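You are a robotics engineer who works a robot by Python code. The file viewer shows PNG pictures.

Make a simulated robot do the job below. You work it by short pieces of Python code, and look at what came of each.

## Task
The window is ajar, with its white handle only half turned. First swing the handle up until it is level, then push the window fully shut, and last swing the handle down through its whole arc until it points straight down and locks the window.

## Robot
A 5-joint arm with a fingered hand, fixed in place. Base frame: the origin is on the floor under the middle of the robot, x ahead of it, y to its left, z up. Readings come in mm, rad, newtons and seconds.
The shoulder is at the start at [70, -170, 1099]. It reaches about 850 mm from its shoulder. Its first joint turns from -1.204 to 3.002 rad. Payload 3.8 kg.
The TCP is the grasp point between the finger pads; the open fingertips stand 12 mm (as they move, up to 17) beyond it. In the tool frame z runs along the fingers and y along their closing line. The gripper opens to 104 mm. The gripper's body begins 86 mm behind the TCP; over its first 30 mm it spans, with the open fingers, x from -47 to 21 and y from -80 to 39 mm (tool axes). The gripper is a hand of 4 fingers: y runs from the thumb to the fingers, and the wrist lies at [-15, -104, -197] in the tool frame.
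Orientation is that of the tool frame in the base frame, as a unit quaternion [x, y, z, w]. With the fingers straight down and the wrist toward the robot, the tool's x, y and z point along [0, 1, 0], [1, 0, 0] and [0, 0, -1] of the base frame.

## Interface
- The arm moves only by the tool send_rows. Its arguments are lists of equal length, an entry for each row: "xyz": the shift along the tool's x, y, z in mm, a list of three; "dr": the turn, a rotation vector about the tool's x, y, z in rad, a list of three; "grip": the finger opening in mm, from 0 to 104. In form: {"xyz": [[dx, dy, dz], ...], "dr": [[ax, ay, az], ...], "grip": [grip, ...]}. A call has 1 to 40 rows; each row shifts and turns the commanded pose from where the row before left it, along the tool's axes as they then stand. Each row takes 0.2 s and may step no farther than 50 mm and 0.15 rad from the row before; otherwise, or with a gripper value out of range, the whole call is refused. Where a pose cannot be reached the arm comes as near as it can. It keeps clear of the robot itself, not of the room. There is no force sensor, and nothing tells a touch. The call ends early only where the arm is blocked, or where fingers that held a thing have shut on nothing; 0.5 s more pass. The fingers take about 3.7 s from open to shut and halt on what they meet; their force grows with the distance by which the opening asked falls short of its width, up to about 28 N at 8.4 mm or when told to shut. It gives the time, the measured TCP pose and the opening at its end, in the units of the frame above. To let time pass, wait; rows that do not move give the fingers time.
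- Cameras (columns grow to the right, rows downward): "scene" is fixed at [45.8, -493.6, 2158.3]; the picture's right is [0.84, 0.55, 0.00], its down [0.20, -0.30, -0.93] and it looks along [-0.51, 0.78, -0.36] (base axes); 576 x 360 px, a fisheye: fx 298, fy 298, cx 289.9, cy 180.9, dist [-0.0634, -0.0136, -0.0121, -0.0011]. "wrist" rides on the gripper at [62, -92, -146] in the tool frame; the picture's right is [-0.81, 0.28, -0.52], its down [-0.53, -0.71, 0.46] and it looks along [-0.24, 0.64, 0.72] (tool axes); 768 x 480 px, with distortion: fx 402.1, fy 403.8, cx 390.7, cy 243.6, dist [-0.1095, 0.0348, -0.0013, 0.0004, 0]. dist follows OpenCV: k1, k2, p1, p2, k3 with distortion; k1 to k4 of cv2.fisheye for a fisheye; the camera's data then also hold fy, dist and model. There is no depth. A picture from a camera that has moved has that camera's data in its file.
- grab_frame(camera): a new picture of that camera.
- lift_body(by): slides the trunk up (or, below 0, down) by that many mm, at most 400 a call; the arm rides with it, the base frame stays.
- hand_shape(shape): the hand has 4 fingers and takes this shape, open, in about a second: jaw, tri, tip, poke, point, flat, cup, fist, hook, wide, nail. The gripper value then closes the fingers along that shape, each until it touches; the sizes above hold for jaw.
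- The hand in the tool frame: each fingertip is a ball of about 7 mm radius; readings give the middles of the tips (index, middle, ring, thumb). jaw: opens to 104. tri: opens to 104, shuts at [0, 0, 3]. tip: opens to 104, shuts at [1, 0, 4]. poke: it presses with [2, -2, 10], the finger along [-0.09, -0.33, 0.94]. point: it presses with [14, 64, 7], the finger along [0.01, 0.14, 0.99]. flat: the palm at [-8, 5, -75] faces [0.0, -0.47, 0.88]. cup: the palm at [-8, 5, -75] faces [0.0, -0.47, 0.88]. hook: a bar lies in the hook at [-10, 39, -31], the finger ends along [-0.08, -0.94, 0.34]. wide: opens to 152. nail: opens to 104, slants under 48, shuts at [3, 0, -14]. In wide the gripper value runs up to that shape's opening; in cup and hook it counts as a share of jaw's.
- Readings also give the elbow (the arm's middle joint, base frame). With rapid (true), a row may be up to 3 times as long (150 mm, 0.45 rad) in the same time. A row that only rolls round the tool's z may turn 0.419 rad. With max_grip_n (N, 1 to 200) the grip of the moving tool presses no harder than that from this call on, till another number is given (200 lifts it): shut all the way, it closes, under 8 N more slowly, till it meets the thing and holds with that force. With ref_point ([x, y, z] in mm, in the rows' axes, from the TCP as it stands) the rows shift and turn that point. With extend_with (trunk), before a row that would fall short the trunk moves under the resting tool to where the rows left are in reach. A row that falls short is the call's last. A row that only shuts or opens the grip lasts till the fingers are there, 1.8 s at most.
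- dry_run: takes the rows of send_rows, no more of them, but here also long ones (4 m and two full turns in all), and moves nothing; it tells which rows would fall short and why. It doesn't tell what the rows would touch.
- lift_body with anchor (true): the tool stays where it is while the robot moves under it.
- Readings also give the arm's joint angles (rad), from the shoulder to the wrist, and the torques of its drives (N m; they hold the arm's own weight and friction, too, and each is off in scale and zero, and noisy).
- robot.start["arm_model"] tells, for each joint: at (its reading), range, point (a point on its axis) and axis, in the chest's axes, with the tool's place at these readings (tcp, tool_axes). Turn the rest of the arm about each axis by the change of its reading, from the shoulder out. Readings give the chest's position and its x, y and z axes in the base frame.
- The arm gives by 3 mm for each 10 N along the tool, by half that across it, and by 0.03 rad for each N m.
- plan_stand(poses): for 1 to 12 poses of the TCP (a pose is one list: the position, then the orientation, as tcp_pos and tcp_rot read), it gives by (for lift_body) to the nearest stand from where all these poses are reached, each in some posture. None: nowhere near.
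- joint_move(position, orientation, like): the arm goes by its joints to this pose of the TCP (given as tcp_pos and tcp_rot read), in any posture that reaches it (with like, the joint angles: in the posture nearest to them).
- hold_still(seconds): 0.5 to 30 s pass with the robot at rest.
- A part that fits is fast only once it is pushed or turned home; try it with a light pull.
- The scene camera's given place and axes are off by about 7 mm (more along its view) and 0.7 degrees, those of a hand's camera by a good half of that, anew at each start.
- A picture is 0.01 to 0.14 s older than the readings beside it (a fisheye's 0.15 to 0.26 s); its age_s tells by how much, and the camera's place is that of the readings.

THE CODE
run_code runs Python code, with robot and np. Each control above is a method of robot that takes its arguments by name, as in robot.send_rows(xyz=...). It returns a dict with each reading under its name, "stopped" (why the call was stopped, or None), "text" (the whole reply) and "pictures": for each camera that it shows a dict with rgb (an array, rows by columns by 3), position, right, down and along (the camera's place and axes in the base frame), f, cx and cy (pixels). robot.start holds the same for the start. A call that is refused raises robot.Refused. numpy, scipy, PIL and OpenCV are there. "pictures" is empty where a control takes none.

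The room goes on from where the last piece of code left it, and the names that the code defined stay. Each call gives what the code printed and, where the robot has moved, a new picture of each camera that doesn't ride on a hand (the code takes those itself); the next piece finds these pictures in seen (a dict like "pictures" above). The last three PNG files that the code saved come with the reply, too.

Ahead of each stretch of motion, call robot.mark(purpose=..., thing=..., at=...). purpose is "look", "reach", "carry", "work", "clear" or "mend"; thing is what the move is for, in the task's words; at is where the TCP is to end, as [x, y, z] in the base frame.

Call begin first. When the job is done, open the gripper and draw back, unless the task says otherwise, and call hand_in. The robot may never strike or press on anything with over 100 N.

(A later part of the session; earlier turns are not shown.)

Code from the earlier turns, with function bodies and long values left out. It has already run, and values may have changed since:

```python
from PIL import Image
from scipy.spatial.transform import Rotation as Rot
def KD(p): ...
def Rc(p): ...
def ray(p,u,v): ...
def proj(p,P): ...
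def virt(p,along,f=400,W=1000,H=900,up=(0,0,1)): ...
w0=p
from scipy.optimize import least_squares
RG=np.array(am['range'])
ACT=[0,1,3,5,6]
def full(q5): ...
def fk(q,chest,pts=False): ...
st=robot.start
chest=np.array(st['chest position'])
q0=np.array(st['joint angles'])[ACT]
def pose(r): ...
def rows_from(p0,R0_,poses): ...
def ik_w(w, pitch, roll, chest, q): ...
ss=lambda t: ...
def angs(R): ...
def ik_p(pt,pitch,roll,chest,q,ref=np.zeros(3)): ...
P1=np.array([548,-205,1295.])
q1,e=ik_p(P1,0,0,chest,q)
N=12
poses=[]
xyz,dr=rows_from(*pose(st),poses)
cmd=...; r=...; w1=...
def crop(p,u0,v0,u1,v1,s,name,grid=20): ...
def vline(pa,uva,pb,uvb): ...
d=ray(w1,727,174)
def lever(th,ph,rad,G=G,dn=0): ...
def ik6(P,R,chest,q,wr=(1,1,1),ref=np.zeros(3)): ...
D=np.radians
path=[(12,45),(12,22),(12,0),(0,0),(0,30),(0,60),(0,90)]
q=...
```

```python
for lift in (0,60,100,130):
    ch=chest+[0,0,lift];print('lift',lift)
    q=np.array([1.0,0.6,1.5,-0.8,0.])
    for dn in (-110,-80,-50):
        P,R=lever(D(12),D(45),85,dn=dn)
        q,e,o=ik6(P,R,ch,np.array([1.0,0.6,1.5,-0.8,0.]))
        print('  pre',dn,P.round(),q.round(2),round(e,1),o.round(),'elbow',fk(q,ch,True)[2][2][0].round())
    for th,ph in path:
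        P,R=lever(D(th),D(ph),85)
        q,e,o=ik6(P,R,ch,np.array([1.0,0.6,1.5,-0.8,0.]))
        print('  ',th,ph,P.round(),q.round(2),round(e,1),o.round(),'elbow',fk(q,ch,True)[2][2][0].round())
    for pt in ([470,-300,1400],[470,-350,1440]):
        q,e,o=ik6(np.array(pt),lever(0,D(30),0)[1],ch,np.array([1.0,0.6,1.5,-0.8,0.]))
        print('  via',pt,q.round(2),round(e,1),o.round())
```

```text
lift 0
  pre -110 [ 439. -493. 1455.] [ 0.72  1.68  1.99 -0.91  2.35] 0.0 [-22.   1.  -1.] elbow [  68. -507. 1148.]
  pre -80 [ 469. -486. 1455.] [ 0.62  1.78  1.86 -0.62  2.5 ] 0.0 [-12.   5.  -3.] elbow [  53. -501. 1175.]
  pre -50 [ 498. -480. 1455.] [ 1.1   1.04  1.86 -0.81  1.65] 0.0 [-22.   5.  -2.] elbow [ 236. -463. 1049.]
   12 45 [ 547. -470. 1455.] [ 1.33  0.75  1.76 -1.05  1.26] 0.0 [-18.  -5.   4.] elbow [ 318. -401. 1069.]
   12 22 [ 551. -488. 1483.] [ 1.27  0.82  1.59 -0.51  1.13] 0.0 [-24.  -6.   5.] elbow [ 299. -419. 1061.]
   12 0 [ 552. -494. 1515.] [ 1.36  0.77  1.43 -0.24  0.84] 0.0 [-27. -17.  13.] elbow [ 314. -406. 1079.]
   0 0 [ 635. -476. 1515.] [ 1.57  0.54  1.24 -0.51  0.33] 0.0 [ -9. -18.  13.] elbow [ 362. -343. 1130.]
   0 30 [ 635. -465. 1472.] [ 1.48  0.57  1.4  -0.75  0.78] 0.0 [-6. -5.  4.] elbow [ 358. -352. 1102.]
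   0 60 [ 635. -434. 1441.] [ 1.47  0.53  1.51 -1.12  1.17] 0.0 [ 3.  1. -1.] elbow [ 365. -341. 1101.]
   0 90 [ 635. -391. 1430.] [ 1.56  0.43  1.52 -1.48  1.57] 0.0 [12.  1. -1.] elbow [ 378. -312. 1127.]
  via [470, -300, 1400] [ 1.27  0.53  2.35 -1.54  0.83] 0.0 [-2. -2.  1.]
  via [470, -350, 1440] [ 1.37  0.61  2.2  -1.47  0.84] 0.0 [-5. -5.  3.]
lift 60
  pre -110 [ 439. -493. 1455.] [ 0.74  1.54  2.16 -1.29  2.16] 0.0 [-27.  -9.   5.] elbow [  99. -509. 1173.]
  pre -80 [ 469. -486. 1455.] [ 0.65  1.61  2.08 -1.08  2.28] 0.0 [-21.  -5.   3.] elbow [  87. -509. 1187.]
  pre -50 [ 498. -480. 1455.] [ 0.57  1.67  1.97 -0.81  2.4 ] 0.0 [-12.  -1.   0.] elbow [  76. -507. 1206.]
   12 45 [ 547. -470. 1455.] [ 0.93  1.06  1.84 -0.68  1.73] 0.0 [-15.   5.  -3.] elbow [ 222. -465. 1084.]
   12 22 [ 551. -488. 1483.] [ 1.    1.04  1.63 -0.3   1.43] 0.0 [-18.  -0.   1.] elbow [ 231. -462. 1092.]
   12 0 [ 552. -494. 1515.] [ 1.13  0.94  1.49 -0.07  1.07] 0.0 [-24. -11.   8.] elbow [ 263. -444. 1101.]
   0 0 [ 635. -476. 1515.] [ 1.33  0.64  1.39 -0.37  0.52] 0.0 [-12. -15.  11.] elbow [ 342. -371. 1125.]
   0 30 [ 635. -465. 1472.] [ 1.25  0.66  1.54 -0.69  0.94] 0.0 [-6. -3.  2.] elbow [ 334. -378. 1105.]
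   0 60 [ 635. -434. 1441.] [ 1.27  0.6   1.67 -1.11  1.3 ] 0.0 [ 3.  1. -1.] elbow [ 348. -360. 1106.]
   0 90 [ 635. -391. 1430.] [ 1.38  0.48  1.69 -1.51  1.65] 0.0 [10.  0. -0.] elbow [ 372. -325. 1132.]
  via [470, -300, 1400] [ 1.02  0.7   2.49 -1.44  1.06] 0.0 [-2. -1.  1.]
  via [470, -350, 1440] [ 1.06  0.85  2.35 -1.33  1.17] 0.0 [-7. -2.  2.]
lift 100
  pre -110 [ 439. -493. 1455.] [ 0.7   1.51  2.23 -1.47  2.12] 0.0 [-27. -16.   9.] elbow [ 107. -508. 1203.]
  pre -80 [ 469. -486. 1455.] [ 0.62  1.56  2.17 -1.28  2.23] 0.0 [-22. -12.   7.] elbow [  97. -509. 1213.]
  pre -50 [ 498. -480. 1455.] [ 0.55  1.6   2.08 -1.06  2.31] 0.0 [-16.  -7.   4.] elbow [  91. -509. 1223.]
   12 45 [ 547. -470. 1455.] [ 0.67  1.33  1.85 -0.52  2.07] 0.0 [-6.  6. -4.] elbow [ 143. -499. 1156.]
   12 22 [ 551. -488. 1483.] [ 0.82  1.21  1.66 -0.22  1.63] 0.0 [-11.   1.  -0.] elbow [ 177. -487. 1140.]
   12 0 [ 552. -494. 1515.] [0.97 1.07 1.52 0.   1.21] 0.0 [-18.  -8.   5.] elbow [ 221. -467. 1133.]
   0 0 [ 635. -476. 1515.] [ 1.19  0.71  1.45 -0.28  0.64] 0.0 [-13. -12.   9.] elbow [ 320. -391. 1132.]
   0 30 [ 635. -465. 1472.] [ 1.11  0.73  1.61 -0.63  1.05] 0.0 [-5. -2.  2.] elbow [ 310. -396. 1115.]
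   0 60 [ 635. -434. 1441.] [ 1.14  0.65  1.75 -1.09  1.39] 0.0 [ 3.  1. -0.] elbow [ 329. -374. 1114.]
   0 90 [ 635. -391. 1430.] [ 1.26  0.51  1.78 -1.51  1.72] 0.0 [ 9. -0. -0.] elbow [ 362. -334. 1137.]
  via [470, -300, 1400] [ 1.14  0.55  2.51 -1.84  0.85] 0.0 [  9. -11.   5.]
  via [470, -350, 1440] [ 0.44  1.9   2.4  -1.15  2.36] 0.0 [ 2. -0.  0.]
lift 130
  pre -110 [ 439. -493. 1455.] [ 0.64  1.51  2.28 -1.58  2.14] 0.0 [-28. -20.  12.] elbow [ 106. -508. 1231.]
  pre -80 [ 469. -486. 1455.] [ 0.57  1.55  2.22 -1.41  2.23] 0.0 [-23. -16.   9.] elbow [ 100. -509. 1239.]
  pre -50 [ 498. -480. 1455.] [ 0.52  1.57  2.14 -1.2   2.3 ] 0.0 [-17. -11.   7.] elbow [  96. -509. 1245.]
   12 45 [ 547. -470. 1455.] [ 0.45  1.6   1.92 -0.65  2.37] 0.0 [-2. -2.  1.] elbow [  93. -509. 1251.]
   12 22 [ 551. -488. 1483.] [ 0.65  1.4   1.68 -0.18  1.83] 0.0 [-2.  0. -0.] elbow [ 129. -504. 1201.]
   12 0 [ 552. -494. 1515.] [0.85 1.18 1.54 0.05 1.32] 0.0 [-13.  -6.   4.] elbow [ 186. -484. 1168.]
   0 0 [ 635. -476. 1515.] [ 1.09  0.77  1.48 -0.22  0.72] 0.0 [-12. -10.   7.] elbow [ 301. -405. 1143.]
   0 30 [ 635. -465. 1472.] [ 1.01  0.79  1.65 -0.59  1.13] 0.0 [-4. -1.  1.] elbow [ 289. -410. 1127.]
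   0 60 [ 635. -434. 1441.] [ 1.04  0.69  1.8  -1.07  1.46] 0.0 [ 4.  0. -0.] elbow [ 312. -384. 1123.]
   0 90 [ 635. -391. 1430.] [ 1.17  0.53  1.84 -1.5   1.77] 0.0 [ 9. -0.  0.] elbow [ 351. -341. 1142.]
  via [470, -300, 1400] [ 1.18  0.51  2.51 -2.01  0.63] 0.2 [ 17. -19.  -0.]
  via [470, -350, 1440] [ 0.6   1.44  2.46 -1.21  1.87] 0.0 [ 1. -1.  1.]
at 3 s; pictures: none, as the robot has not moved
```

```python
qc=np.array(r['joint angles'])[ACT];chest=np.array(r['chest position'])
qA,e,o=ik6(np.array([468,-345,1440.]),lever(0,D(35),0)[1],chest,np.array([1.3,0.6,2.2,-1.4,0.8]))
print(qA,e,o)
qs=q1.copy()
N=9;poses=[]
for k in range(1,N+1):
    t=ss(k/N); q=qs+(qA-qs)*t
    P,R,J=fk(q,chest,True);poses.append((P,R))
    print(k,q.round(2),P.round(),'tip',(P+R@[-47,74,11]).round(),'elbow',J[2][0].round())
xyz,dr=rows_from(*cmd,poses)
print(np.linalg.norm(xyz,axis=1).max(),np.linalg.norm(dr,axis=1).max())
gr=[104+(70-104)*k/N for k in range(1,N+1)]
d=robot.dry_run(xyz=xyz,dr=dr,grip=gr)['text'];print(d)
print(cmd[0],pose(r)[0],np.degrees(Rot.from_matrix(cmd[1].T@pose(r)[1]).as_rotvec()))
```

```text
[ 1.40072365  0.58132768  2.20427605 -1.54300051  0.8786741 ] 0.0019532794013888163 [-3.88012757 -3.43791811  2.28165671]
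1 [ 1.36  0.14  2.17 -1.94  0.06] [ 547. -211. 1300.] tip [ 593. -265. 1352.] elbow [ 405. -216. 1057.]
2 [ 1.36  0.18  2.18 -1.91  0.13] [ 545. -225. 1312.] tip [ 586. -285. 1363.] elbow [ 403. -230. 1059.]
3 [ 1.37  0.24  2.18 -1.85  0.25] [ 540. -247. 1331.] tip [ 573. -312. 1380.] elbow [ 399. -250. 1062.]
4 [ 1.37  0.31  2.19 -1.79  0.38] [ 531. -271. 1354.] tip [ 556. -342. 1400.] elbow [ 393. -274. 1066.]
5 [ 1.38  0.39  2.19 -1.72  0.52] [ 517. -295. 1379.] tip [ 534. -371. 1420.] elbow [ 384. -298. 1070.]
6 [ 1.39  0.46  2.2  -1.65  0.66] [ 501. -316. 1402.] tip [ 512. -395. 1439.] elbow [ 374. -321. 1074.]
7 [ 1.39  0.52  2.2  -1.6   0.77] [ 485. -332. 1422.] tip [ 492. -413. 1456.] elbow [ 365. -339. 1078.]
8 [ 1.4   0.57  2.2  -1.56  0.85] [ 473. -341. 1435.] tip [ 477. -424. 1466.] elbow [ 358. -351. 1080.]
9 [ 1.4   0.58  2.2  -1.54  0.88] [ 468. -345. 1440.] tip [ 471. -428. 1471.] elbow [ 355. -356. 1081.]
36.84268869124511 0.15482655683053861
every row is in reach
fingertips at the last pose, as now bent (base frame): [[467.0, -374.0, 1490.0], [467.0, -388.0, 1480.0], [462.0, -402.0, 1470.0], [473.0, -309.0, 1393.0]]
[ 548. -205. 1295.] [ 546.2 -205.6 1295.3] [ 0.01601502  0.13615118 -0.0226167 ]
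at 3 s; pictures: scene
```

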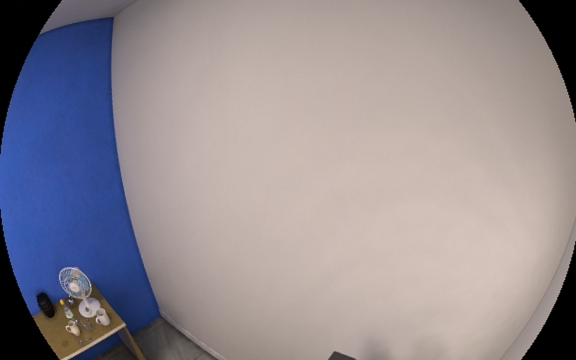

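```python
N=10;poses=[]
for k in range(1,N+1):
    t=ss(k/N); q=qs+(qA-qs)*t; b=np.sin(np.pi*t); q[2]+=0.12*b;q[3]-=0.10*b
    P,R,J=fk(q,chest,True);poses.append((P,R))
    print(k,q.round(2),P.round(),'tip',(P+R@[-47,74,11]).round(),'elbow',J[2][0].round())
xyz,dr=rows_from(*cmd,poses)
print(np.linalg.norm(xyz,axis=1).max(),np.linalg.norm(dr,axis=1).max())
gr=[104+(70-104)*k/N for k in range(1,N+1)]
d=robot.dry_run(xyz=xyz,dr=dr,grip=gr)['text'];print(d)
if d.startswith('every row'):
    robot.mark(purpose='reach',thing='window handle',at=poses[-1][0].round().tolist())
    r=robot.send_rows(xyz=xyz,dr=dr,grip=gr);print(r['text'])
    cmd=poses[-1];qs=qA.copy()
    w2=robot.grab_frame(camera='wrist')['pictures']['wrist']
    Image.fromarray(w2['rgb']).resize((1536,960),Image.LANCZOS).save('w2.png')
    Image.fromarray(virt(w2,[1,-0.6,0],f=350)).save('v2.png')
    print({k:v for k,v in w2.items() if k!='rgb'})
```

```text
1 [ 1.36  0.13  2.18 -1.96  0.05] [ 545. -209. 1298.] tip [ 590. -264. 1351.] elbow [ 405. -215. 1057.]
2 [ 1.36  0.17  2.21 -1.95  0.11] [ 536. -220. 1307.] tip [ 577. -279. 1359.] elbow [ 404. -226. 1059.]
3 [ 1.36  0.22  2.26 -1.93  0.21] [ 522. -236. 1321.] tip [ 557. -299. 1371.] elbow [ 400. -243. 1061.]
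4 [ 1.37  0.28  2.29 -1.9   0.33] [ 507. -253. 1338.] tip [ 535. -322. 1385.] elbow [ 396. -264. 1064.]
5 [ 1.38  0.35  2.31 -1.85  0.45] [ 494. -273. 1358.] tip [ 514. -346. 1402.] elbow [ 389. -286. 1068.]
6 [ 1.38  0.42  2.3  -1.78  0.58] [ 484. -292. 1380.] tip [ 498. -370. 1421.] elbow [ 380. -307. 1072.]
7 [ 1.39  0.48  2.27 -1.7   0.69] [ 477. -312. 1403.] tip [ 487. -392. 1440.] elbow [ 371. -327. 1075.]
8 [ 1.4   0.53  2.24 -1.62  0.79] [ 473. -329. 1422.] tip [ 478. -410. 1456.] elbow [ 363. -342. 1078.]
9 [ 1.4   0.57  2.21 -1.56  0.85] [ 469. -341. 1435.] tip [ 473. -423. 1467.] elbow [ 357. -352. 1080.]
10 [ 1.4   0.58  2.2  -1.54  0.88] [ 468. -345. 1440.] tip [ 471. -428. 1471.] elbow [ 355. -356. 1081.]
31.61515924362868 0.13984789951944218
every row is in reach
fingertips at the last pose, as now bent (base frame): [[467.0, -374.0, 1490.0], [466.0, -389.0, 1480.0], [461.0, -402.0, 1470.0], [473.0, -309.0, 1393.0]]
time_s: 5.4
tcp_pos: [466.4, -343.1, 1438.4]
tcp_rot: [0.64, 0.285, 0.624, 0.345]
opening: 72.1
shape: jaw
fingertips: [[5.8, 42.6, 4.5], [-11.2, 43.7, 4.4], [-26.6, 43.5, -0.4], [-0.1, -40.9, 2.8]]
joint angles: [1.405, 0.572, 0.0, 2.206, 0.0, -1.548, 0.871]
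joint torques: [13.18, 1.81, -0.89, -1.51, 0.02, 0.94, 0.04]
elbow: [355.0, -353.8, 1081.0]
joints allow a turn about the tool's z of: [0.0, 0.0]
trunk travel left (down, up): [-551.0, 389.0]
chest position: [0.3, 0.2, 1099.9]
chest axes: [[1.0, 0.0, -0.0001], [0.0, 1.0, 0.0001], [0.0001, -0.0001, 1.0]]
{'position': array([ 332.2, -225.9, 1401.5]), 'right': array([-0.5794, -0.7656, -0.2797]), 'down': array([ 0.4696, -0.0333, -0.8822]), 'along': array([ 0.6661, -0.6425,  0.3788]), 'f': 402.1, 'cx': 390.7, 'cy': 243.6, 'fy': 403.8, 'dist': array([-0.1095,  0.0348, -0.0013,  0.0004,  0.    ]), 'model': 'radial', 'age_s': 0.04}
at 5 s; pictures: scene, w2.png, v2.png
```

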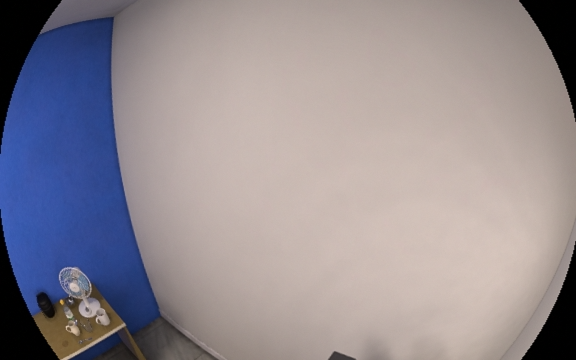

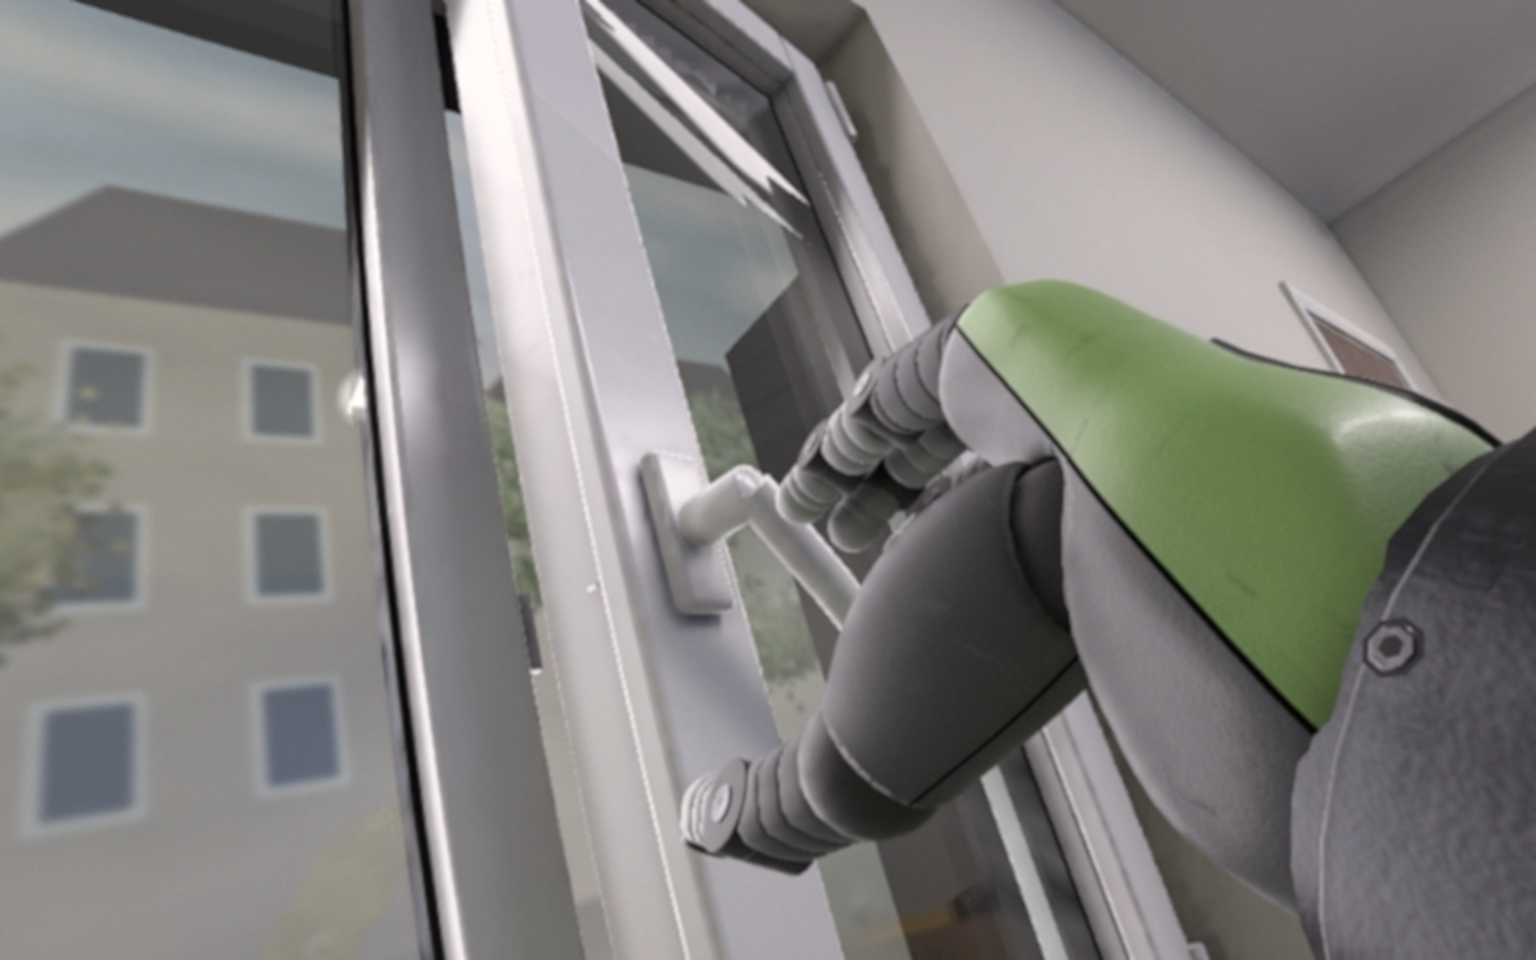

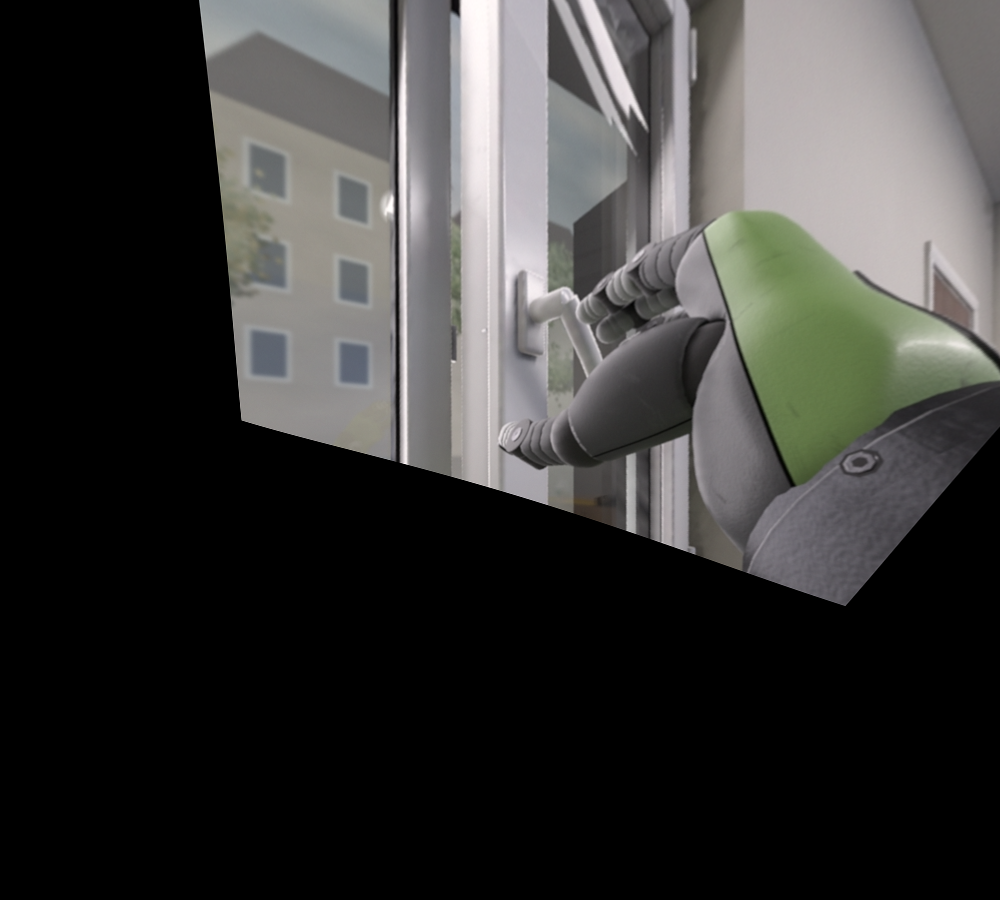

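```python
crop(w2,290,200,450,340,8,'c2.png',10)
crop(w2,280,0,460,130,7,'c2b.png',10)
crop(w1,680,110,768,230,9,'c1.png',10)
```

```text
at 5 s; pictures: c2.png, c2b.png, c1.png
```

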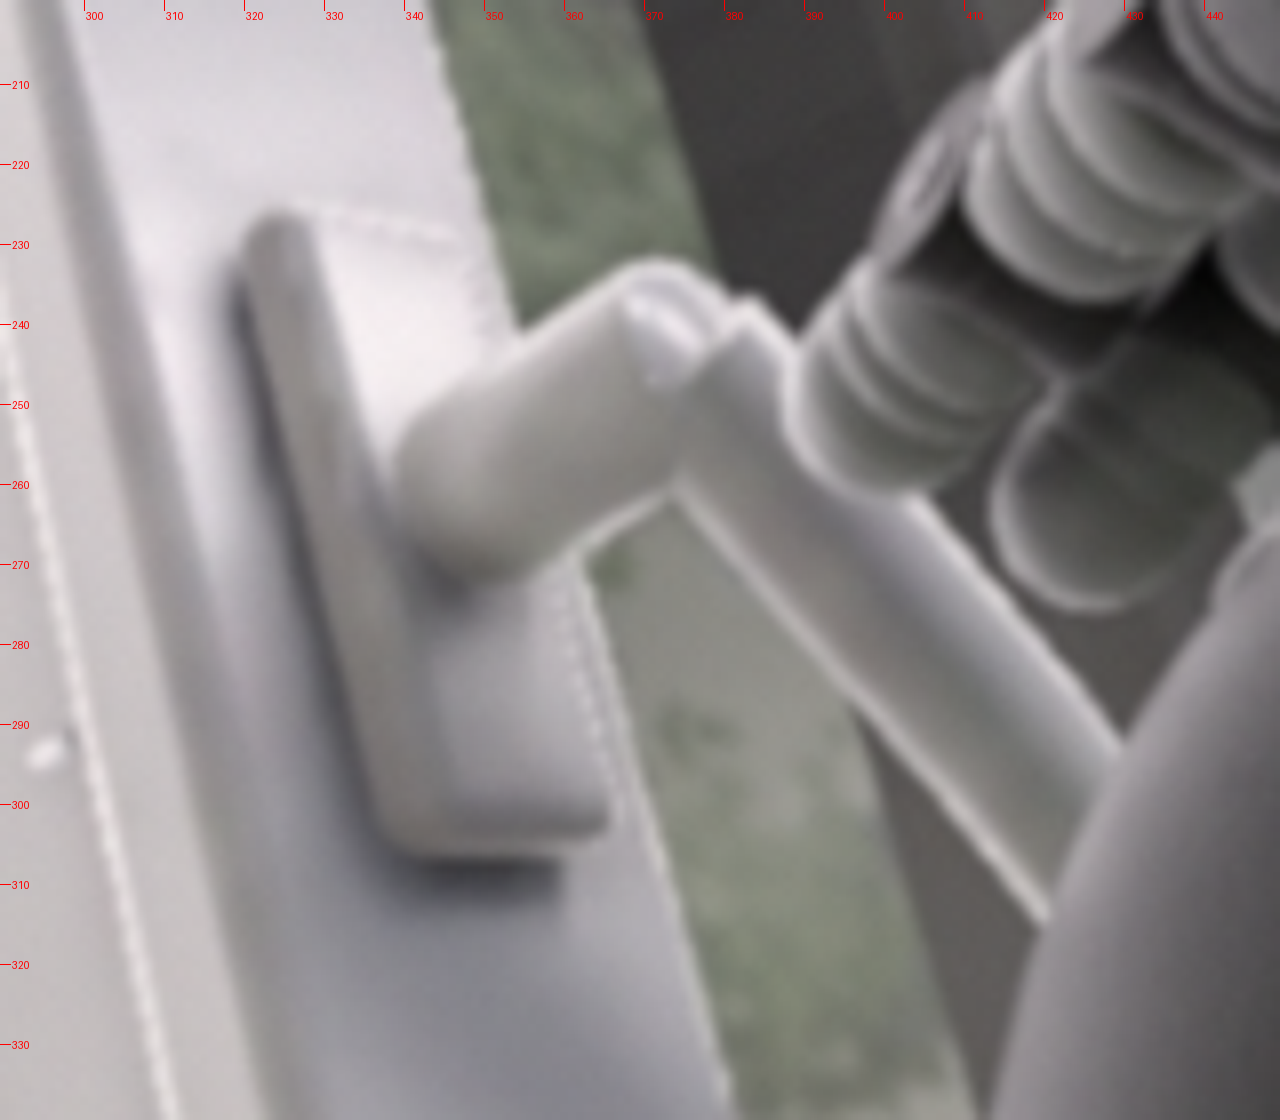

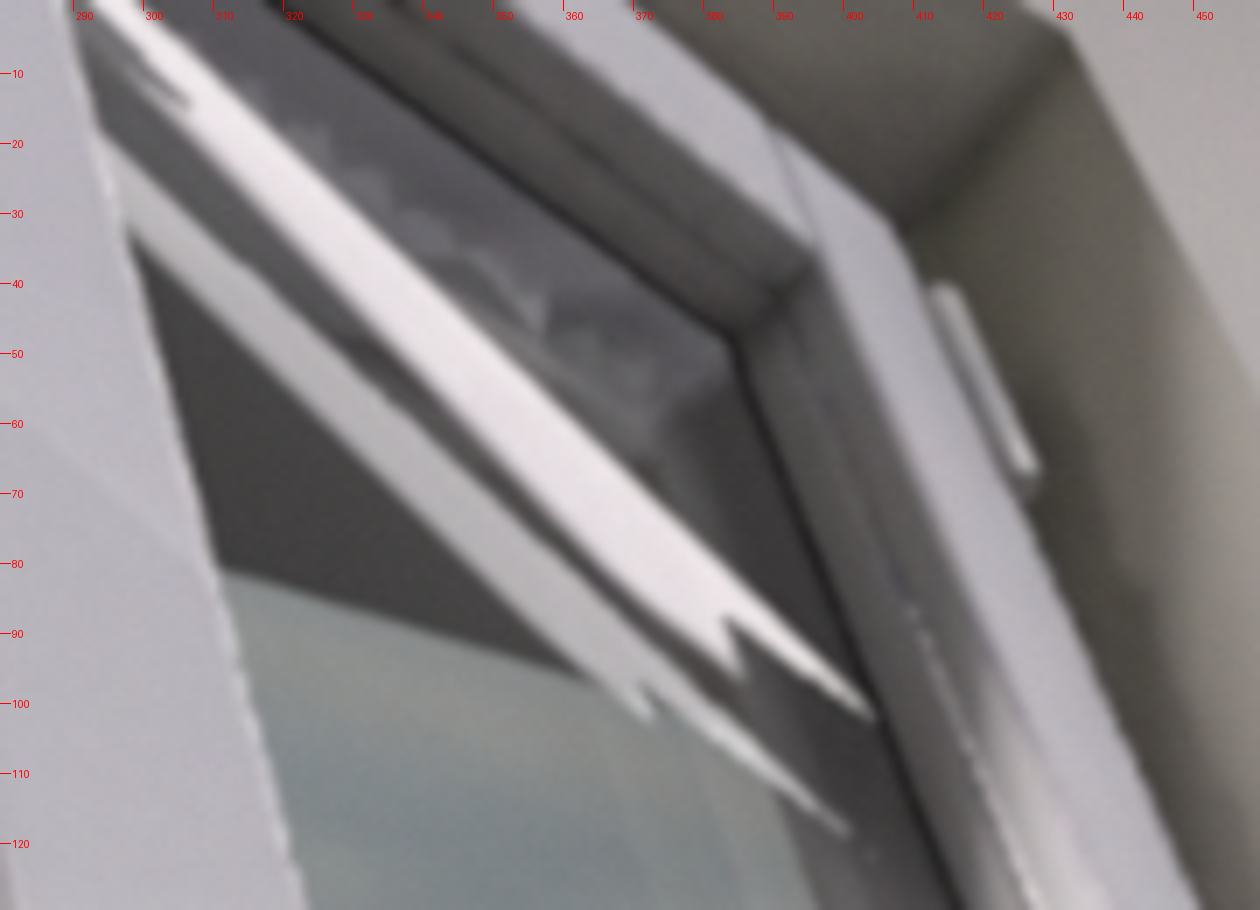

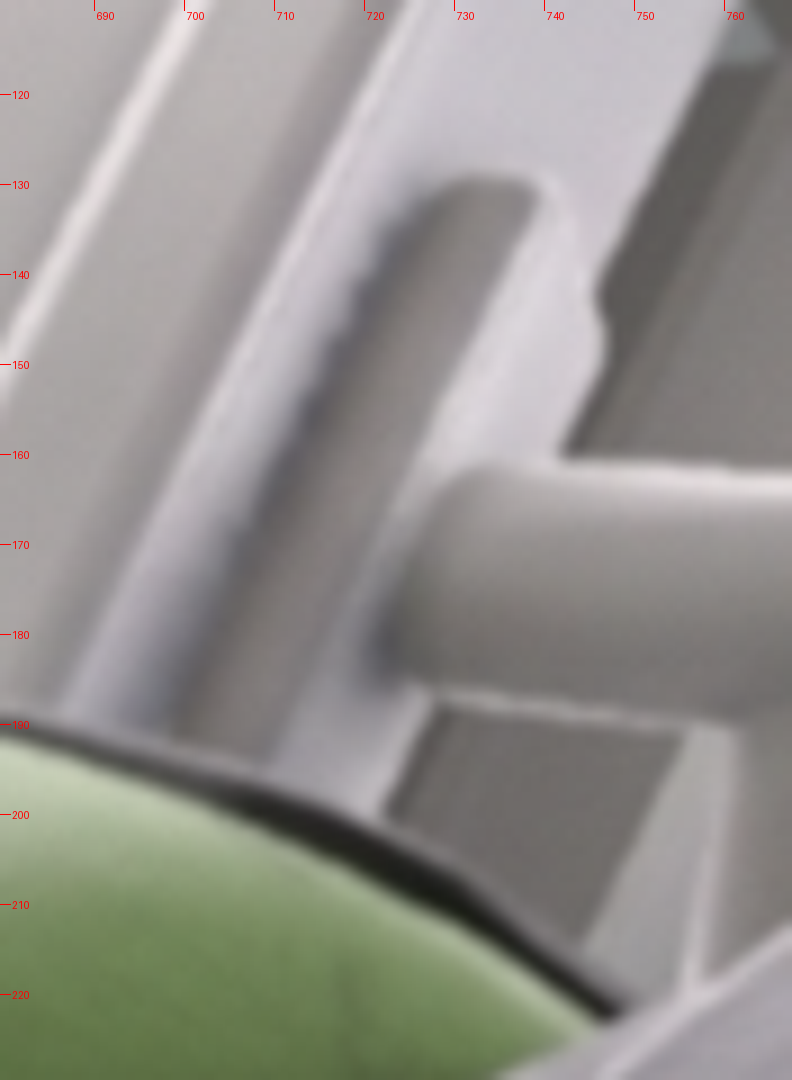

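```python
def tri(*obs):
    A=np.zeros((3,3));b=np.zeros(3)
    for p,uv in obs:
        d=ray(p,*uv);M=np.eye(3)-np.outer(d,d);A+=M;b+=M@p['position']
    X=np.linalg.solve(A,b)
    return X,[ (proj(p,X)[0]-uv).round(1) for p,uv in obs]
for n,a,b in [('axle',(729,174),(348.5,260.5)),('ros',(739.5,130),(327,226)),('ros tr',(748,148),(349,229.5)),('mark',(656,163.5),(295,293.5)),('crotch',(759,190.5),(373.5,262))]:
    print(n,*tri((w1,a),(w2,b)))
def hdir(p,a,b):
    n=np.cross(ray(p,*a),ray(p,*b));d=np.cross(n,[0,0,1]);d/=np.linalg.norm(d);
    if d[1]<0:d=-d
    return np.degrees(np.arctan2(-d[0],d[1]))
print('sash top gasket',hdir(w2,(318,0),(384,48)),'inner edge',hdir(w2,(353.5,0),(395.5,35)),'top edge',hdir(w2,(371,0),(406,31)))
print('ceiling',hdir(w2,(525,0),(665,112)),'outer lintel',hdir(w2,(25,0),(168,38)))
print('neck w1',hdir(w1,(742,160.5),(767,161.5)),hdir(w1,(728,187.5),(755,190.3)),'w2',hdir(w2,(355,241),(368,232.5)),hdir(w2,(362,269),(373,262)))
for uv in [(414,41),(426,67),(598,476)]:
    d=ray(w2,*uv);print('hinge',d[1]/d[0],[(w2['position']+d*(x-w2['position'][0])/d[0]).round() for x in (660,680)])
P,R=pose(r)
print(proj(w2,P+np.array(r['fingertips'])@R.T))
crop(w2,150,250,330,400,7,'c2.png',10)
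```

```text
axle [ 579.67734225 -412.82794397 1524.32701121] [array([-0.1, -0.4]), array([0.3, 0.2])]
ros [ 577.96271957 -398.57346734 1555.75773102] [array([-0.1,  0.7]), array([-0.5, -0.5])]
ros tr [ 580.23754872 -421.61932917 1555.39069095] [array([-0.,  1.]), array([-0.7, -0.6])]
mark [ 622.20255789 -381.50218499 1514.07846516] [array([-0. , -0.3]), array([0.3, 0.2])]
crotch [ 555.81583109 -417.76057158 1511.57313661] [array([-0.1,  0. ]), array([-0., -0.])]
sash top gasket 11.198275131041166 inner edge 12.331307751629312 top edge 12.5868132889573
ceiling -0.7436337813307774 outer lintel -2.8956337476747525
neck w1 -79.9414651476752 -78.41675560845981 w2 -76.65301284228889 -79.893669178213
hinge -1.7195526728825805 [array([ 660., -790., 2087.]), array([ 680., -824., 2129.])]
hinge -1.7196702114012061 [array([ 660., -790., 2007.]), array([ 680., -824., 2043.])]
hinge -1.70035040908368 [array([ 660., -783., 1239.]), array([ 680., -817., 1229.])]
[[402.84565766 249.20438731]
 [429.26979099 264.59484112]
 [457.23188871 276.10644695]
 [362.89260977 409.9354723 ]]
at 5 s; pictures: c2.png
```

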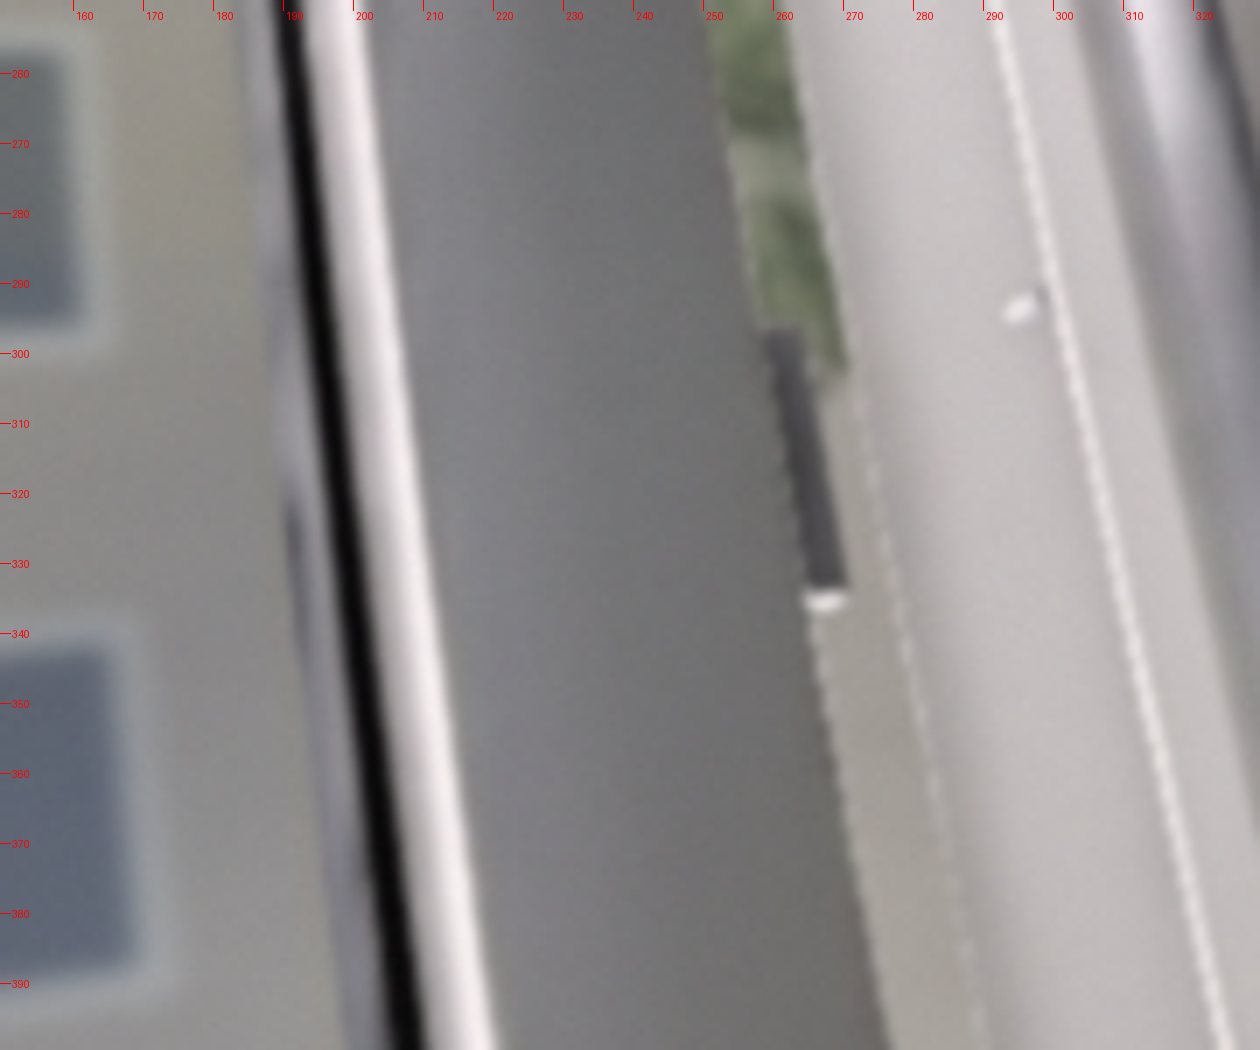

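```python
A0=np.array([579.7,-412.8,1524.3]);th0=D(12)
def ldist(p,uv,c,d):
    e=ray(p,*uv);n=np.cross(e,d);n/=np.linalg.norm(n);return (c-p['position'])@n
def frame(th):return np.array([np.cos(th),np.sin(th),0]),np.array([-np.sin(th),np.cos(th),0])
n0,s0=frame(th0)
print('neck radius',[round(ldist(p,uv,A0,n0),1) for p,uv in [(w1,(742,160.5)),(w1,(767,161.5)),(w1,(728,187.5)),(w1,(755,190.3)),(w2,(355,241)),(w2,(368,232.5)),(w2,(362,269)),(w2,(373,262))]])
obs=[(w2,(373.5,262)),(w2,(396,288.5)),(w2,(420,316)),(w2,(385,237.5)),(w2,(405,261.5)),(w2,(430,293)),(w1,(758.5,195)),(w1,(755,220))]
def f(x):
    so,ph,rad=x;c=A0-so*n0;d=-np.cos(ph)*s0+np.sin(ph)*np.array([0,0,-1.])
    return [abs(ldist(p,uv,c,d))-rad for p,uv in obs]
s=least_squares(f,[35,0.8,9]);print(s.x[0],np.degrees(s.x[1]),s.x[2],s.fun.round(1))
so,ph,rad=s.x;c=A0-so*n0;d=-np.cos(ph)*s0+np.sin(ph)*np.array([0,0,-1.])
for L in (0,40,60,80,100,120):print(L,(c+L*d).round(),proj(w2,c+L*d).round())
print('mullion right edge',vline(w1,(650,52),w2,(253,270)),'left',vline(w1,(600,56),w2,(208,320)),'gasket',vline(w1,(590,45),w2,(197,320)))
print('sash bright line',vline(w1,(710,94),w2,(304,312)),'rear edge',vline(w1,(660,70),w2,(266,280)),'front edge',vline(w1,(705,148),w2,(310,250)))
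print('keep top',tri((w1,(602,145)),(w2,(261,297))))
```

```text
neck radius [np.float64(-10.9), np.float64(-11.2), np.float64(10.9), np.float64(10.9), np.float64(-10.6), np.float64(-10.4), np.float64(11.5), np.float64(11.3)]
31.500842839440008 51.09199256100772 9.055454031203164 [ 1.4  0.8 -0.1 -0.4  0.1  0.1 -0.3 -1.6]
0 [ 549. -419. 1524.] [[376. 243.]]
40 [ 554. -444. 1493.] [[407. 282.]]
60 [ 557. -456. 1478.] [[421. 300.]]
80 [ 559. -468. 1462.] [[436. 318.]]
100 [ 562. -481. 1446.] [[450. 336.]]
120 [ 565. -493. 1431.] [[463. 352.]]
mullion right edge [ 696.8474432  -379.66764614] left [ 704.48924672 -331.47032718] gasket [ 725.48987959 -327.10105363]
sash bright line [ 596.14617664 -371.6081397 ] rear edge [ 669.9684658  -379.54937478] front edge [ 587.23882161 -383.56658968]
keep top (array([ 696.61423904, -382.73954569, 1541.57468993]), [array([0. , 0.6]), array([-0.5, -0.5])])
at 5 s; pictures: none, as the robot has not moved
```

```python
TH0=D(12.5);n0,s0=frame(TH0)
Hh=np.array([668,-800.])
v=A0[:2]-Hh
G=dict(hinge=Hh,L=v@s0[:2],so=-(v@n0[:2])+32,z=A0[2]);print(G)
REF=np.array([0,0,-3.])
def optpath(tg,ch,qinit,wd=(0.6,1,1.5),wa=(0.08,0.12,0.3),ref=REF,first=None):
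    n=len(tg)
    def f(x):
        Q=x.reshape(n,5);out=[];O=[]
        for q,(P,R) in zip(Q,tg):
            p,rr=fk(q,ch);o=np.degrees(Rot.from_matrix(R.T@rr).as_rotvec());O.append(o)
            out+=[(p+rr@ref-P)*10,o*wa]
        O=np.array(O)
        if first is not None:O=np.vstack([first,O])
        out.append((np.diff(O,axis=0)*wd).ravel());out.append((np.diff(Q,axis=0)*4).ravel())
        return np.concatenate(out)
    s=least_squares(f,np.array(qinit).ravel(),bounds=(np.tile(RG[ACT,0]+.03,n),np.tile(RG[ACT,1]-.03,n)),max_nfev=60)
    Q=s.x.reshape(n,5)
    return Q,[np.degrees(Rot.from_matrix(R.T@fk(q,ch)[1]).as_rotvec()) for q,(P,R) in zip(Q,tg)],s.cost
path=[(12.5,50),(12.5,25),(12.5,0),(6,0),(0,0),(0,30),(0,60),(0,90)]
for lift in (100,150,190,230):
    ch=chest+[0,0,lift]
    tg=[lever(D(a),D(b),78,G) for a,b in path]
    qi=[ik6(P,R,ch,np.array([1.0,0.6,1.5,-0.8,0.]),ref=REF)[0] for P,R in tg]
    Q,O,c=optpath(tg,ch,qi);print('lift',lift,c)
    for pa,q,o in zip(path,Q,O):print('  ',pa,q.round(2),o.round())
    P,R=lever(TH0,D(50),78,G,dn=-55);print('   pre',*[np.round(a,2) for a in ik6(P,R,ch,Q[0],ref=REF)])
```

```text
{'hinge': array([ 668., -800.]), 'L': np.float64(397.13343186757265), 'so': np.float64(34.401518911856634), 'z': np.float64(1524.3)}
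lift 100 101.09802336529334
   (12.5, 50) [ 1.19  0.78  1.88 -1.31  1.23] [-12. -18.   3.]
   (12.5, 25) [ 1.05  0.93  1.78 -0.77  1.14] [-14. -19.   3.]
   (12.5, 0) [ 1.06  0.96  1.55 -0.18  0.92] [-18. -20.   4.]
   (6, 0) [ 1.15  0.8   1.5  -0.26  0.66] [-15. -20.   4.]
   (0, 0) [ 1.24  0.68  1.43 -0.34  0.45] [-11. -19.   4.]
   (0, 30) [ 1.3   0.63  1.58 -0.98  0.77] [  2. -15.   3.]
   (0, 60) [ 1.38  0.56  1.6  -1.4   1.13] [  9. -13.   3.]
   (0, 90) [ 1.48  0.47  1.58 -1.71  1.53] [ 10. -13.   2.]
   pre [ 0.52  1.64  2.01 -0.91  2.45] 0.01 [-12.85  -1.25   0.67]
lift 150 67.1024572132897
   (12.5, 50) [ 0.95  0.92  1.98 -1.23  1.46] [-12. -17.   2.]
   (12.5, 25) [ 0.82  1.11  1.84 -0.7   1.4 ] [ -9. -17.   2.]
   (12.5, 0) [ 0.86  1.12  1.63 -0.17  1.11] [-10. -17.   3.]
   (6, 0) [ 0.98  0.91  1.59 -0.26  0.81] [-10. -17.   3.]
   (0, 0) [ 1.08  0.76  1.52 -0.33  0.57] [ -8. -17.   3.]
   (0, 30) [ 1.12  0.71  1.68 -0.93  0.9 ] [  3. -14.   2.]
   (0, 60) [ 1.2   0.61  1.73 -1.36  1.23] [  7. -13.   2.]
   (0, 90) [ 1.31  0.5   1.71 -1.7   1.6 ] [  8. -13.   2.]
   pre [ 0.48  1.58  2.12 -1.16  2.39] 0.02 [-16.18  -8.37   5.25]
lift 190 59.94707506165003
   (12.5, 50) [ 0.2   1.82  1.99 -0.84  2.63] [ -2. -11.   1.]
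   (12.5, 25) [ 0.52  1.44  1.83 -0.5   1.82] [  1. -12.   1.]
   (12.5, 0) [ 0.68  1.3   1.64 -0.1   1.32] [ -2. -13.   2.]
   (6, 0) [ 0.84  1.02  1.62 -0.21  0.95] [ -6. -14.   2.]
   (0, 0) [ 0.95  0.84  1.57 -0.29  0.69] [ -6. -14.   2.]
   (0, 30) [ 0.97  0.78  1.74 -0.85  1.03] [  3. -12.   2.]
   (0, 60) [ 1.04  0.67  1.81 -1.28  1.36] [  6. -12.   2.]
   (0, 90) [ 1.16  0.54  1.82 -1.65  1.69] [  7. -12.   1.]
   pre [ 0.4   1.57  2.19 -1.3   2.41] 0.02 [-17.15 -13.3    8.46]
lift 230 93.57538706301311
   (12.5, 50) [ 0.11  1.85  2.06 -1.01  2.6 ] [ -3. -19.  -1.]
   (12.5, 25) [ 0.39  1.54  1.93 -0.71  1.82] [  5. -23.   1.]
   (12.5, 0) [ 0.5   1.48  1.81 -0.42  1.37] [ 10. -24.   1.]
   (6, 0) [ 0.76  1.05  1.77 -0.5   0.87] [  3. -23.   1.]
   (0, 0) [ 0.9   0.84  1.69 -0.56  0.59] [  5. -22.   1.]
   (0, 30) [ 0.93  0.78  1.79 -1.    0.95] [  8. -20.   1.]
   (0, 60) [ 0.99  0.67  1.84 -1.37  1.29] [  9. -19.   1.]
   (0, 90) [ 1.11  0.54  1.83 -1.72  1.63] [  6. -19.   1.]
   pre [ 0.31  1.59  2.23 -1.41  2.47] 0.02 [-17.44 -17.48  11.28]
at 5 s; pictures: none, as the robot has not moved
```

```python
q=qs.copy()
for lift in range(0,181,20):
    q,e,o=ik6(cmd[0],cmd[1],chest+[0,0,lift],q);print(lift,q.round(2),round(e,1),o.round(1),fk(q,chest+[0,0,lift],True)[2][2][0].round())
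print('at pregrasp')
ch=chest+[0,0,150]
P,R=lever(TH0,D(50),76,G,dn=-55)
R=R@Rot.from_rotvec(D([-12,-17,2])).as_matrix()
q,e,o=ik6(P,R,ch,np.array([0.95,0.92,1.98,-1.23,1.46]));print(q,e,o)
P,R=fk(q,ch)
for lift in range(150,-1,-30):
    q,e,o=ik6(P,R,chest+[0,0,lift],q);print(lift,q.round(2),round(e,1),o.round(1))
```

```text
0 [ 1.4   0.58  2.2  -1.54  0.88] 0.0 [0. 0. 0.] [ 355. -356. 1081.]
20 [ 1.33  0.62  2.26 -1.54  0.94] 0.0 [-0.2 -0.2  0.1] [ 345. -367. 1082.]
40 [ 1.25  0.67  2.31 -1.53  1.  ] 0.0 [-0.4 -0.2  0.2] [ 332. -380. 1084.]
60 [ 1.17  0.73  2.36 -1.51  1.08] 0.0 [-0.3 -0.2  0.1] [ 315. -395. 1087.]
80 [ 1.08  0.79  2.4  -1.49  1.17] 0.0 [-0.1 -0.   0. ] [ 294. -411. 1093.]
100 [ 0.98  0.87  2.44 -1.46  1.28] 0.0 [ 0.5  0.1 -0.1] [ 268. -429. 1103.]
120 [ 0.88  0.96  2.47 -1.44  1.4 ] 0.0 [ 1.5  0.2 -0.2] [ 239. -448. 1120.]
140 [ 0.78  1.06  2.5  -1.42  1.52] 0.0 [ 3.  -0.1 -0.1] [ 208. -466. 1144.]
160 [ 0.45  1.65  2.51 -1.28  1.99] 0.9 [  7.3  -3.9 -11.2] [  85. -508. 1296.]
180 [ 0.4   1.75  2.51 -1.19  1.41] 7.3 [  8.6 -21.3 -46.8] [  75. -504. 1346.]
at pregrasp
[ 0.73991927  1.25307024  2.14160595 -1.27745439  1.82706524] 0.0017474128077460333 [-5.68121732  0.68527875 -0.33667685]
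150 [ 0.74  1.25  2.14 -1.28  1.83] 0.0 [0. 0. 0.]
120 [ 0.93  1.09  2.09 -1.31  1.58] 0.0 [-1.  -0.1  0.1]
90 [ 1.1   0.96  2.03 -1.34  1.4 ] 0.0 [-1.2 -0.3  0.2]
60 [ 1.24  0.87  1.96 -1.36  1.25] 0.0 [-0.8 -0.4  0.3]
30 [ 1.37  0.79  1.88 -1.36  1.13] 0.0 [-0.2 -0.1  0.1]
0 [ 1.49  0.73  1.79 -1.36  1.03] 0.0 [ 0.7  0.5 -0.3]
at 5 s; pictures: none, as the robot has not moved
```

```python
Ppre,Rpre=P,R
qB,e,o=ik6(Ppre,Rpre,chest,qs)
N=7;poses=[]
for k in range(1,N+1):
    t=ss(k/N); q=qs+(qB-qs)*t
    P,R,J=fk(q,chest,True);poses.append((P,R))
    print(k,q.round(2),P.round(),'thumb dn',round((P+R@[0,-40,10]-(A0-32*n0))@n0),'index dn',round((P+R@[6,40,12]-(A0-32*n0))@n0))
xyz,dr=rows_from(*cmd,poses)
print(np.linalg.norm(xyz,axis=1).max(),np.linalg.norm(dr,axis=1).max())
gr=[70+(52-70)*k/N for k in range(1,N+1)]
d=robot.dry_run(xyz=xyz,dr=dr,grip=gr)['text'];print(d)
def snap(name):
    w=robot.grab_frame(camera='wrist')['pictures']['wrist']
    Image.fromarray(w['rgb']).resize((1536,960),Image.LANCZOS).save(name+'.png');return w
if d.startswith('every row'):
    robot.mark(purpose='reach',thing='window handle',at=poses[-1][0].round().tolist())
    r=robot.send_rows(xyz=xyz,dr=dr,grip=gr);print(r['text'])
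    cmd=poses[-1];qs=qB.copy()
    w3=snap('w3');print(cmd[0])
```

```text
1 [ 1.41  0.59  2.18 -1.53  0.89] [ 471. -352. 1442.] thumb dn -43 index dn -56
2 [ 1.42  0.61  2.12 -1.51  0.91] [ 478. -369. 1448.] thumb dn -40 index dn -53
3 [ 1.44  0.64  2.04 -1.47  0.94] [ 487. -394. 1455.] thumb dn -36 index dn -51
4 [ 1.45  0.67  1.96 -1.43  0.97] [ 495. -423. 1460.] thumb dn -34 index dn -50
5 [ 1.47  0.7   1.88 -1.4   1.  ] [ 501. -450. 1464.] thumb dn -33 index dn -51
6 [ 1.48  0.72  1.82 -1.37  1.02] [ 504. -471. 1466.] thumb dn -34 index dn -53
7 [ 1.49  0.73  1.79 -1.36  1.03] [ 505. -479. 1466.] thumb dn -34 index dn -54
30.358492205641568 0.0531148049040943
every row is in reach
fingertips at the last pose, as now bent (base frame): [[504.0, -507.0, 1497.0], [501.0, -519.0, 1486.0], [495.0, -528.0, 1473.0], [513.0, -448.0, 1440.0]]
time_s: 7.3
tcp_pos: [505.4, -479.0, 1465.1]
tcp_rot: [0.693, 0.181, 0.631, 0.298]
opening: 51.4
shape: jaw
fingertips: [[5.6, 32.8, 4.4], [-11.6, 33.5, 3.6], [-26.5, 34.1, 0.2], [-0.3, -32.9, 3.0]]
joint angles: [1.492, 0.726, 0.0, 1.794, 0.0, -1.36, 1.023]
joint torques: [13.1, 1.7, -0.72, 1.35, 0.0, 1.08, 0.07]
elbow: [325.0, -395.0, 1108.4]
joints allow a turn about the tool's z of: [0.0, 0.0]
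trunk travel left (down, up): [-551.0, 389.0]
chest position: [0.2, -0.0, 1099.9]
chest axes: [[1.0, 0.0, 0.0], [0.0, 1.0, 0.0002], [0.0, -0.0002, 1.0]]
[ 505.33694421 -479.32355115 1466.07977792]
at 7 s; pictures: scene, w3.png
```

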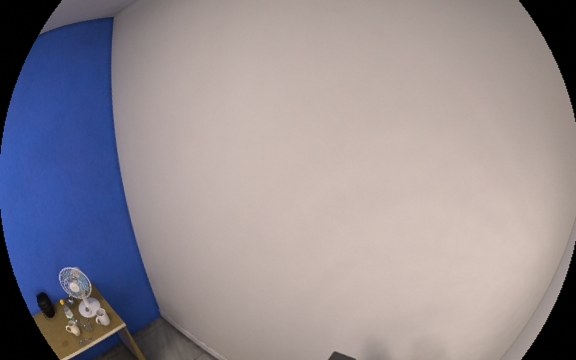

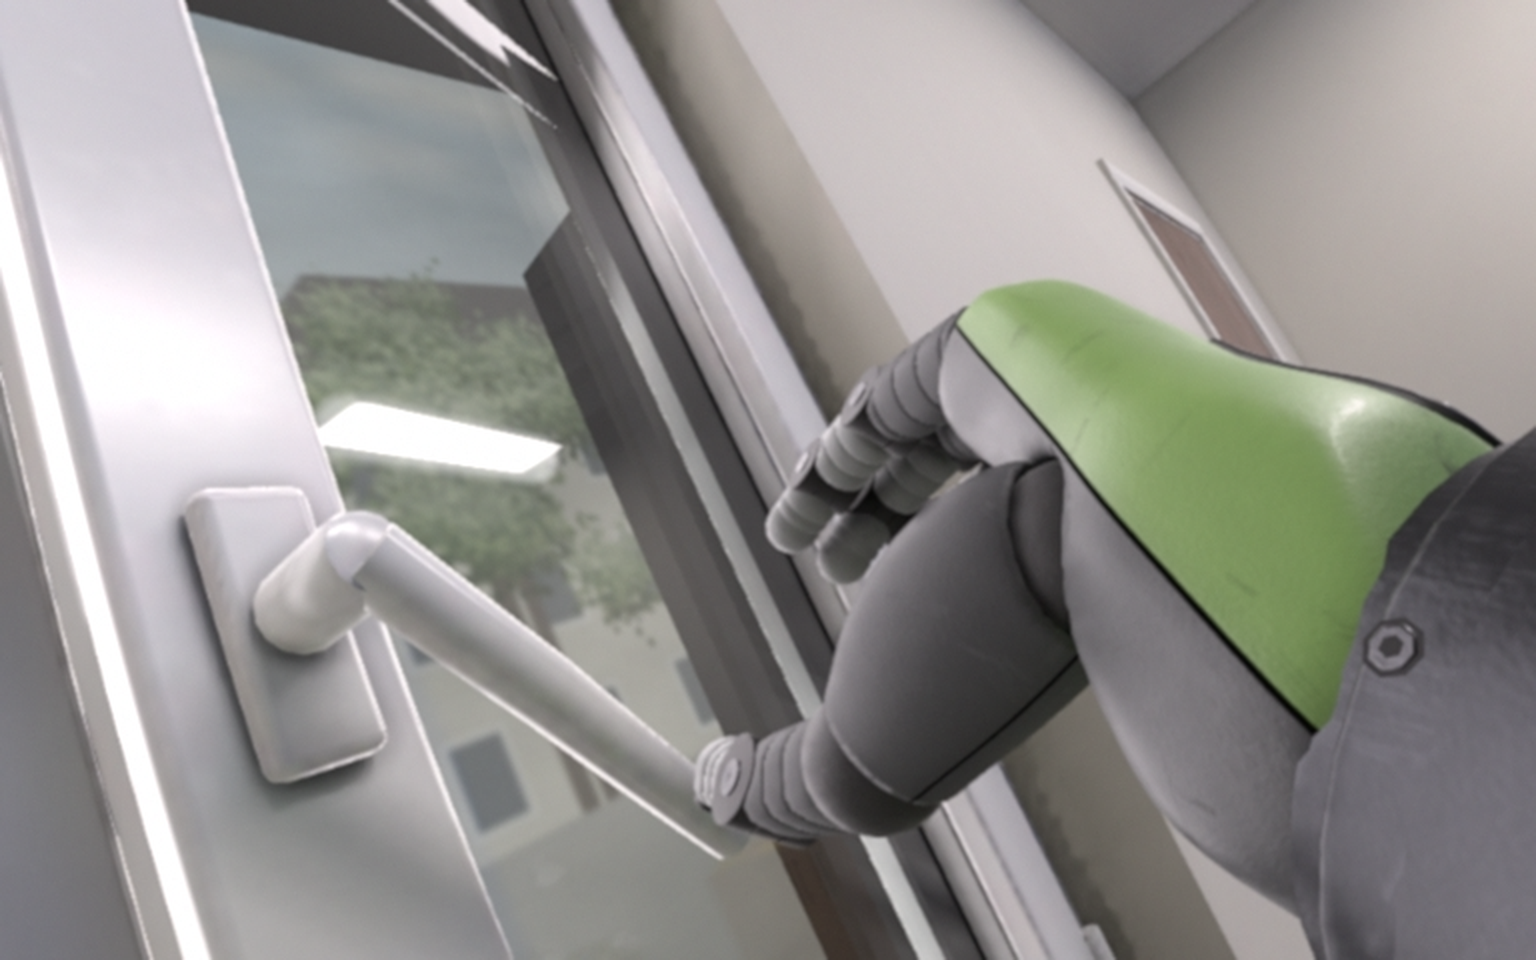

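```python
crop(w3,80,230,240,400,7,'c3.png',10)
crop(w3,230,300,390,440,7,'c3b.png',10)
print(proj(w3,A0),[proj(w3,lever(TH0,D(50),L,G)[0]).round() for L in (0,60,120)])
```

```text
[[152.95166169 298.12560022]] [array([[188., 268.]]), array([[286., 346.]]), array([[365., 405.]])]
at 7 s; pictures: c3.png, c3b.png
```

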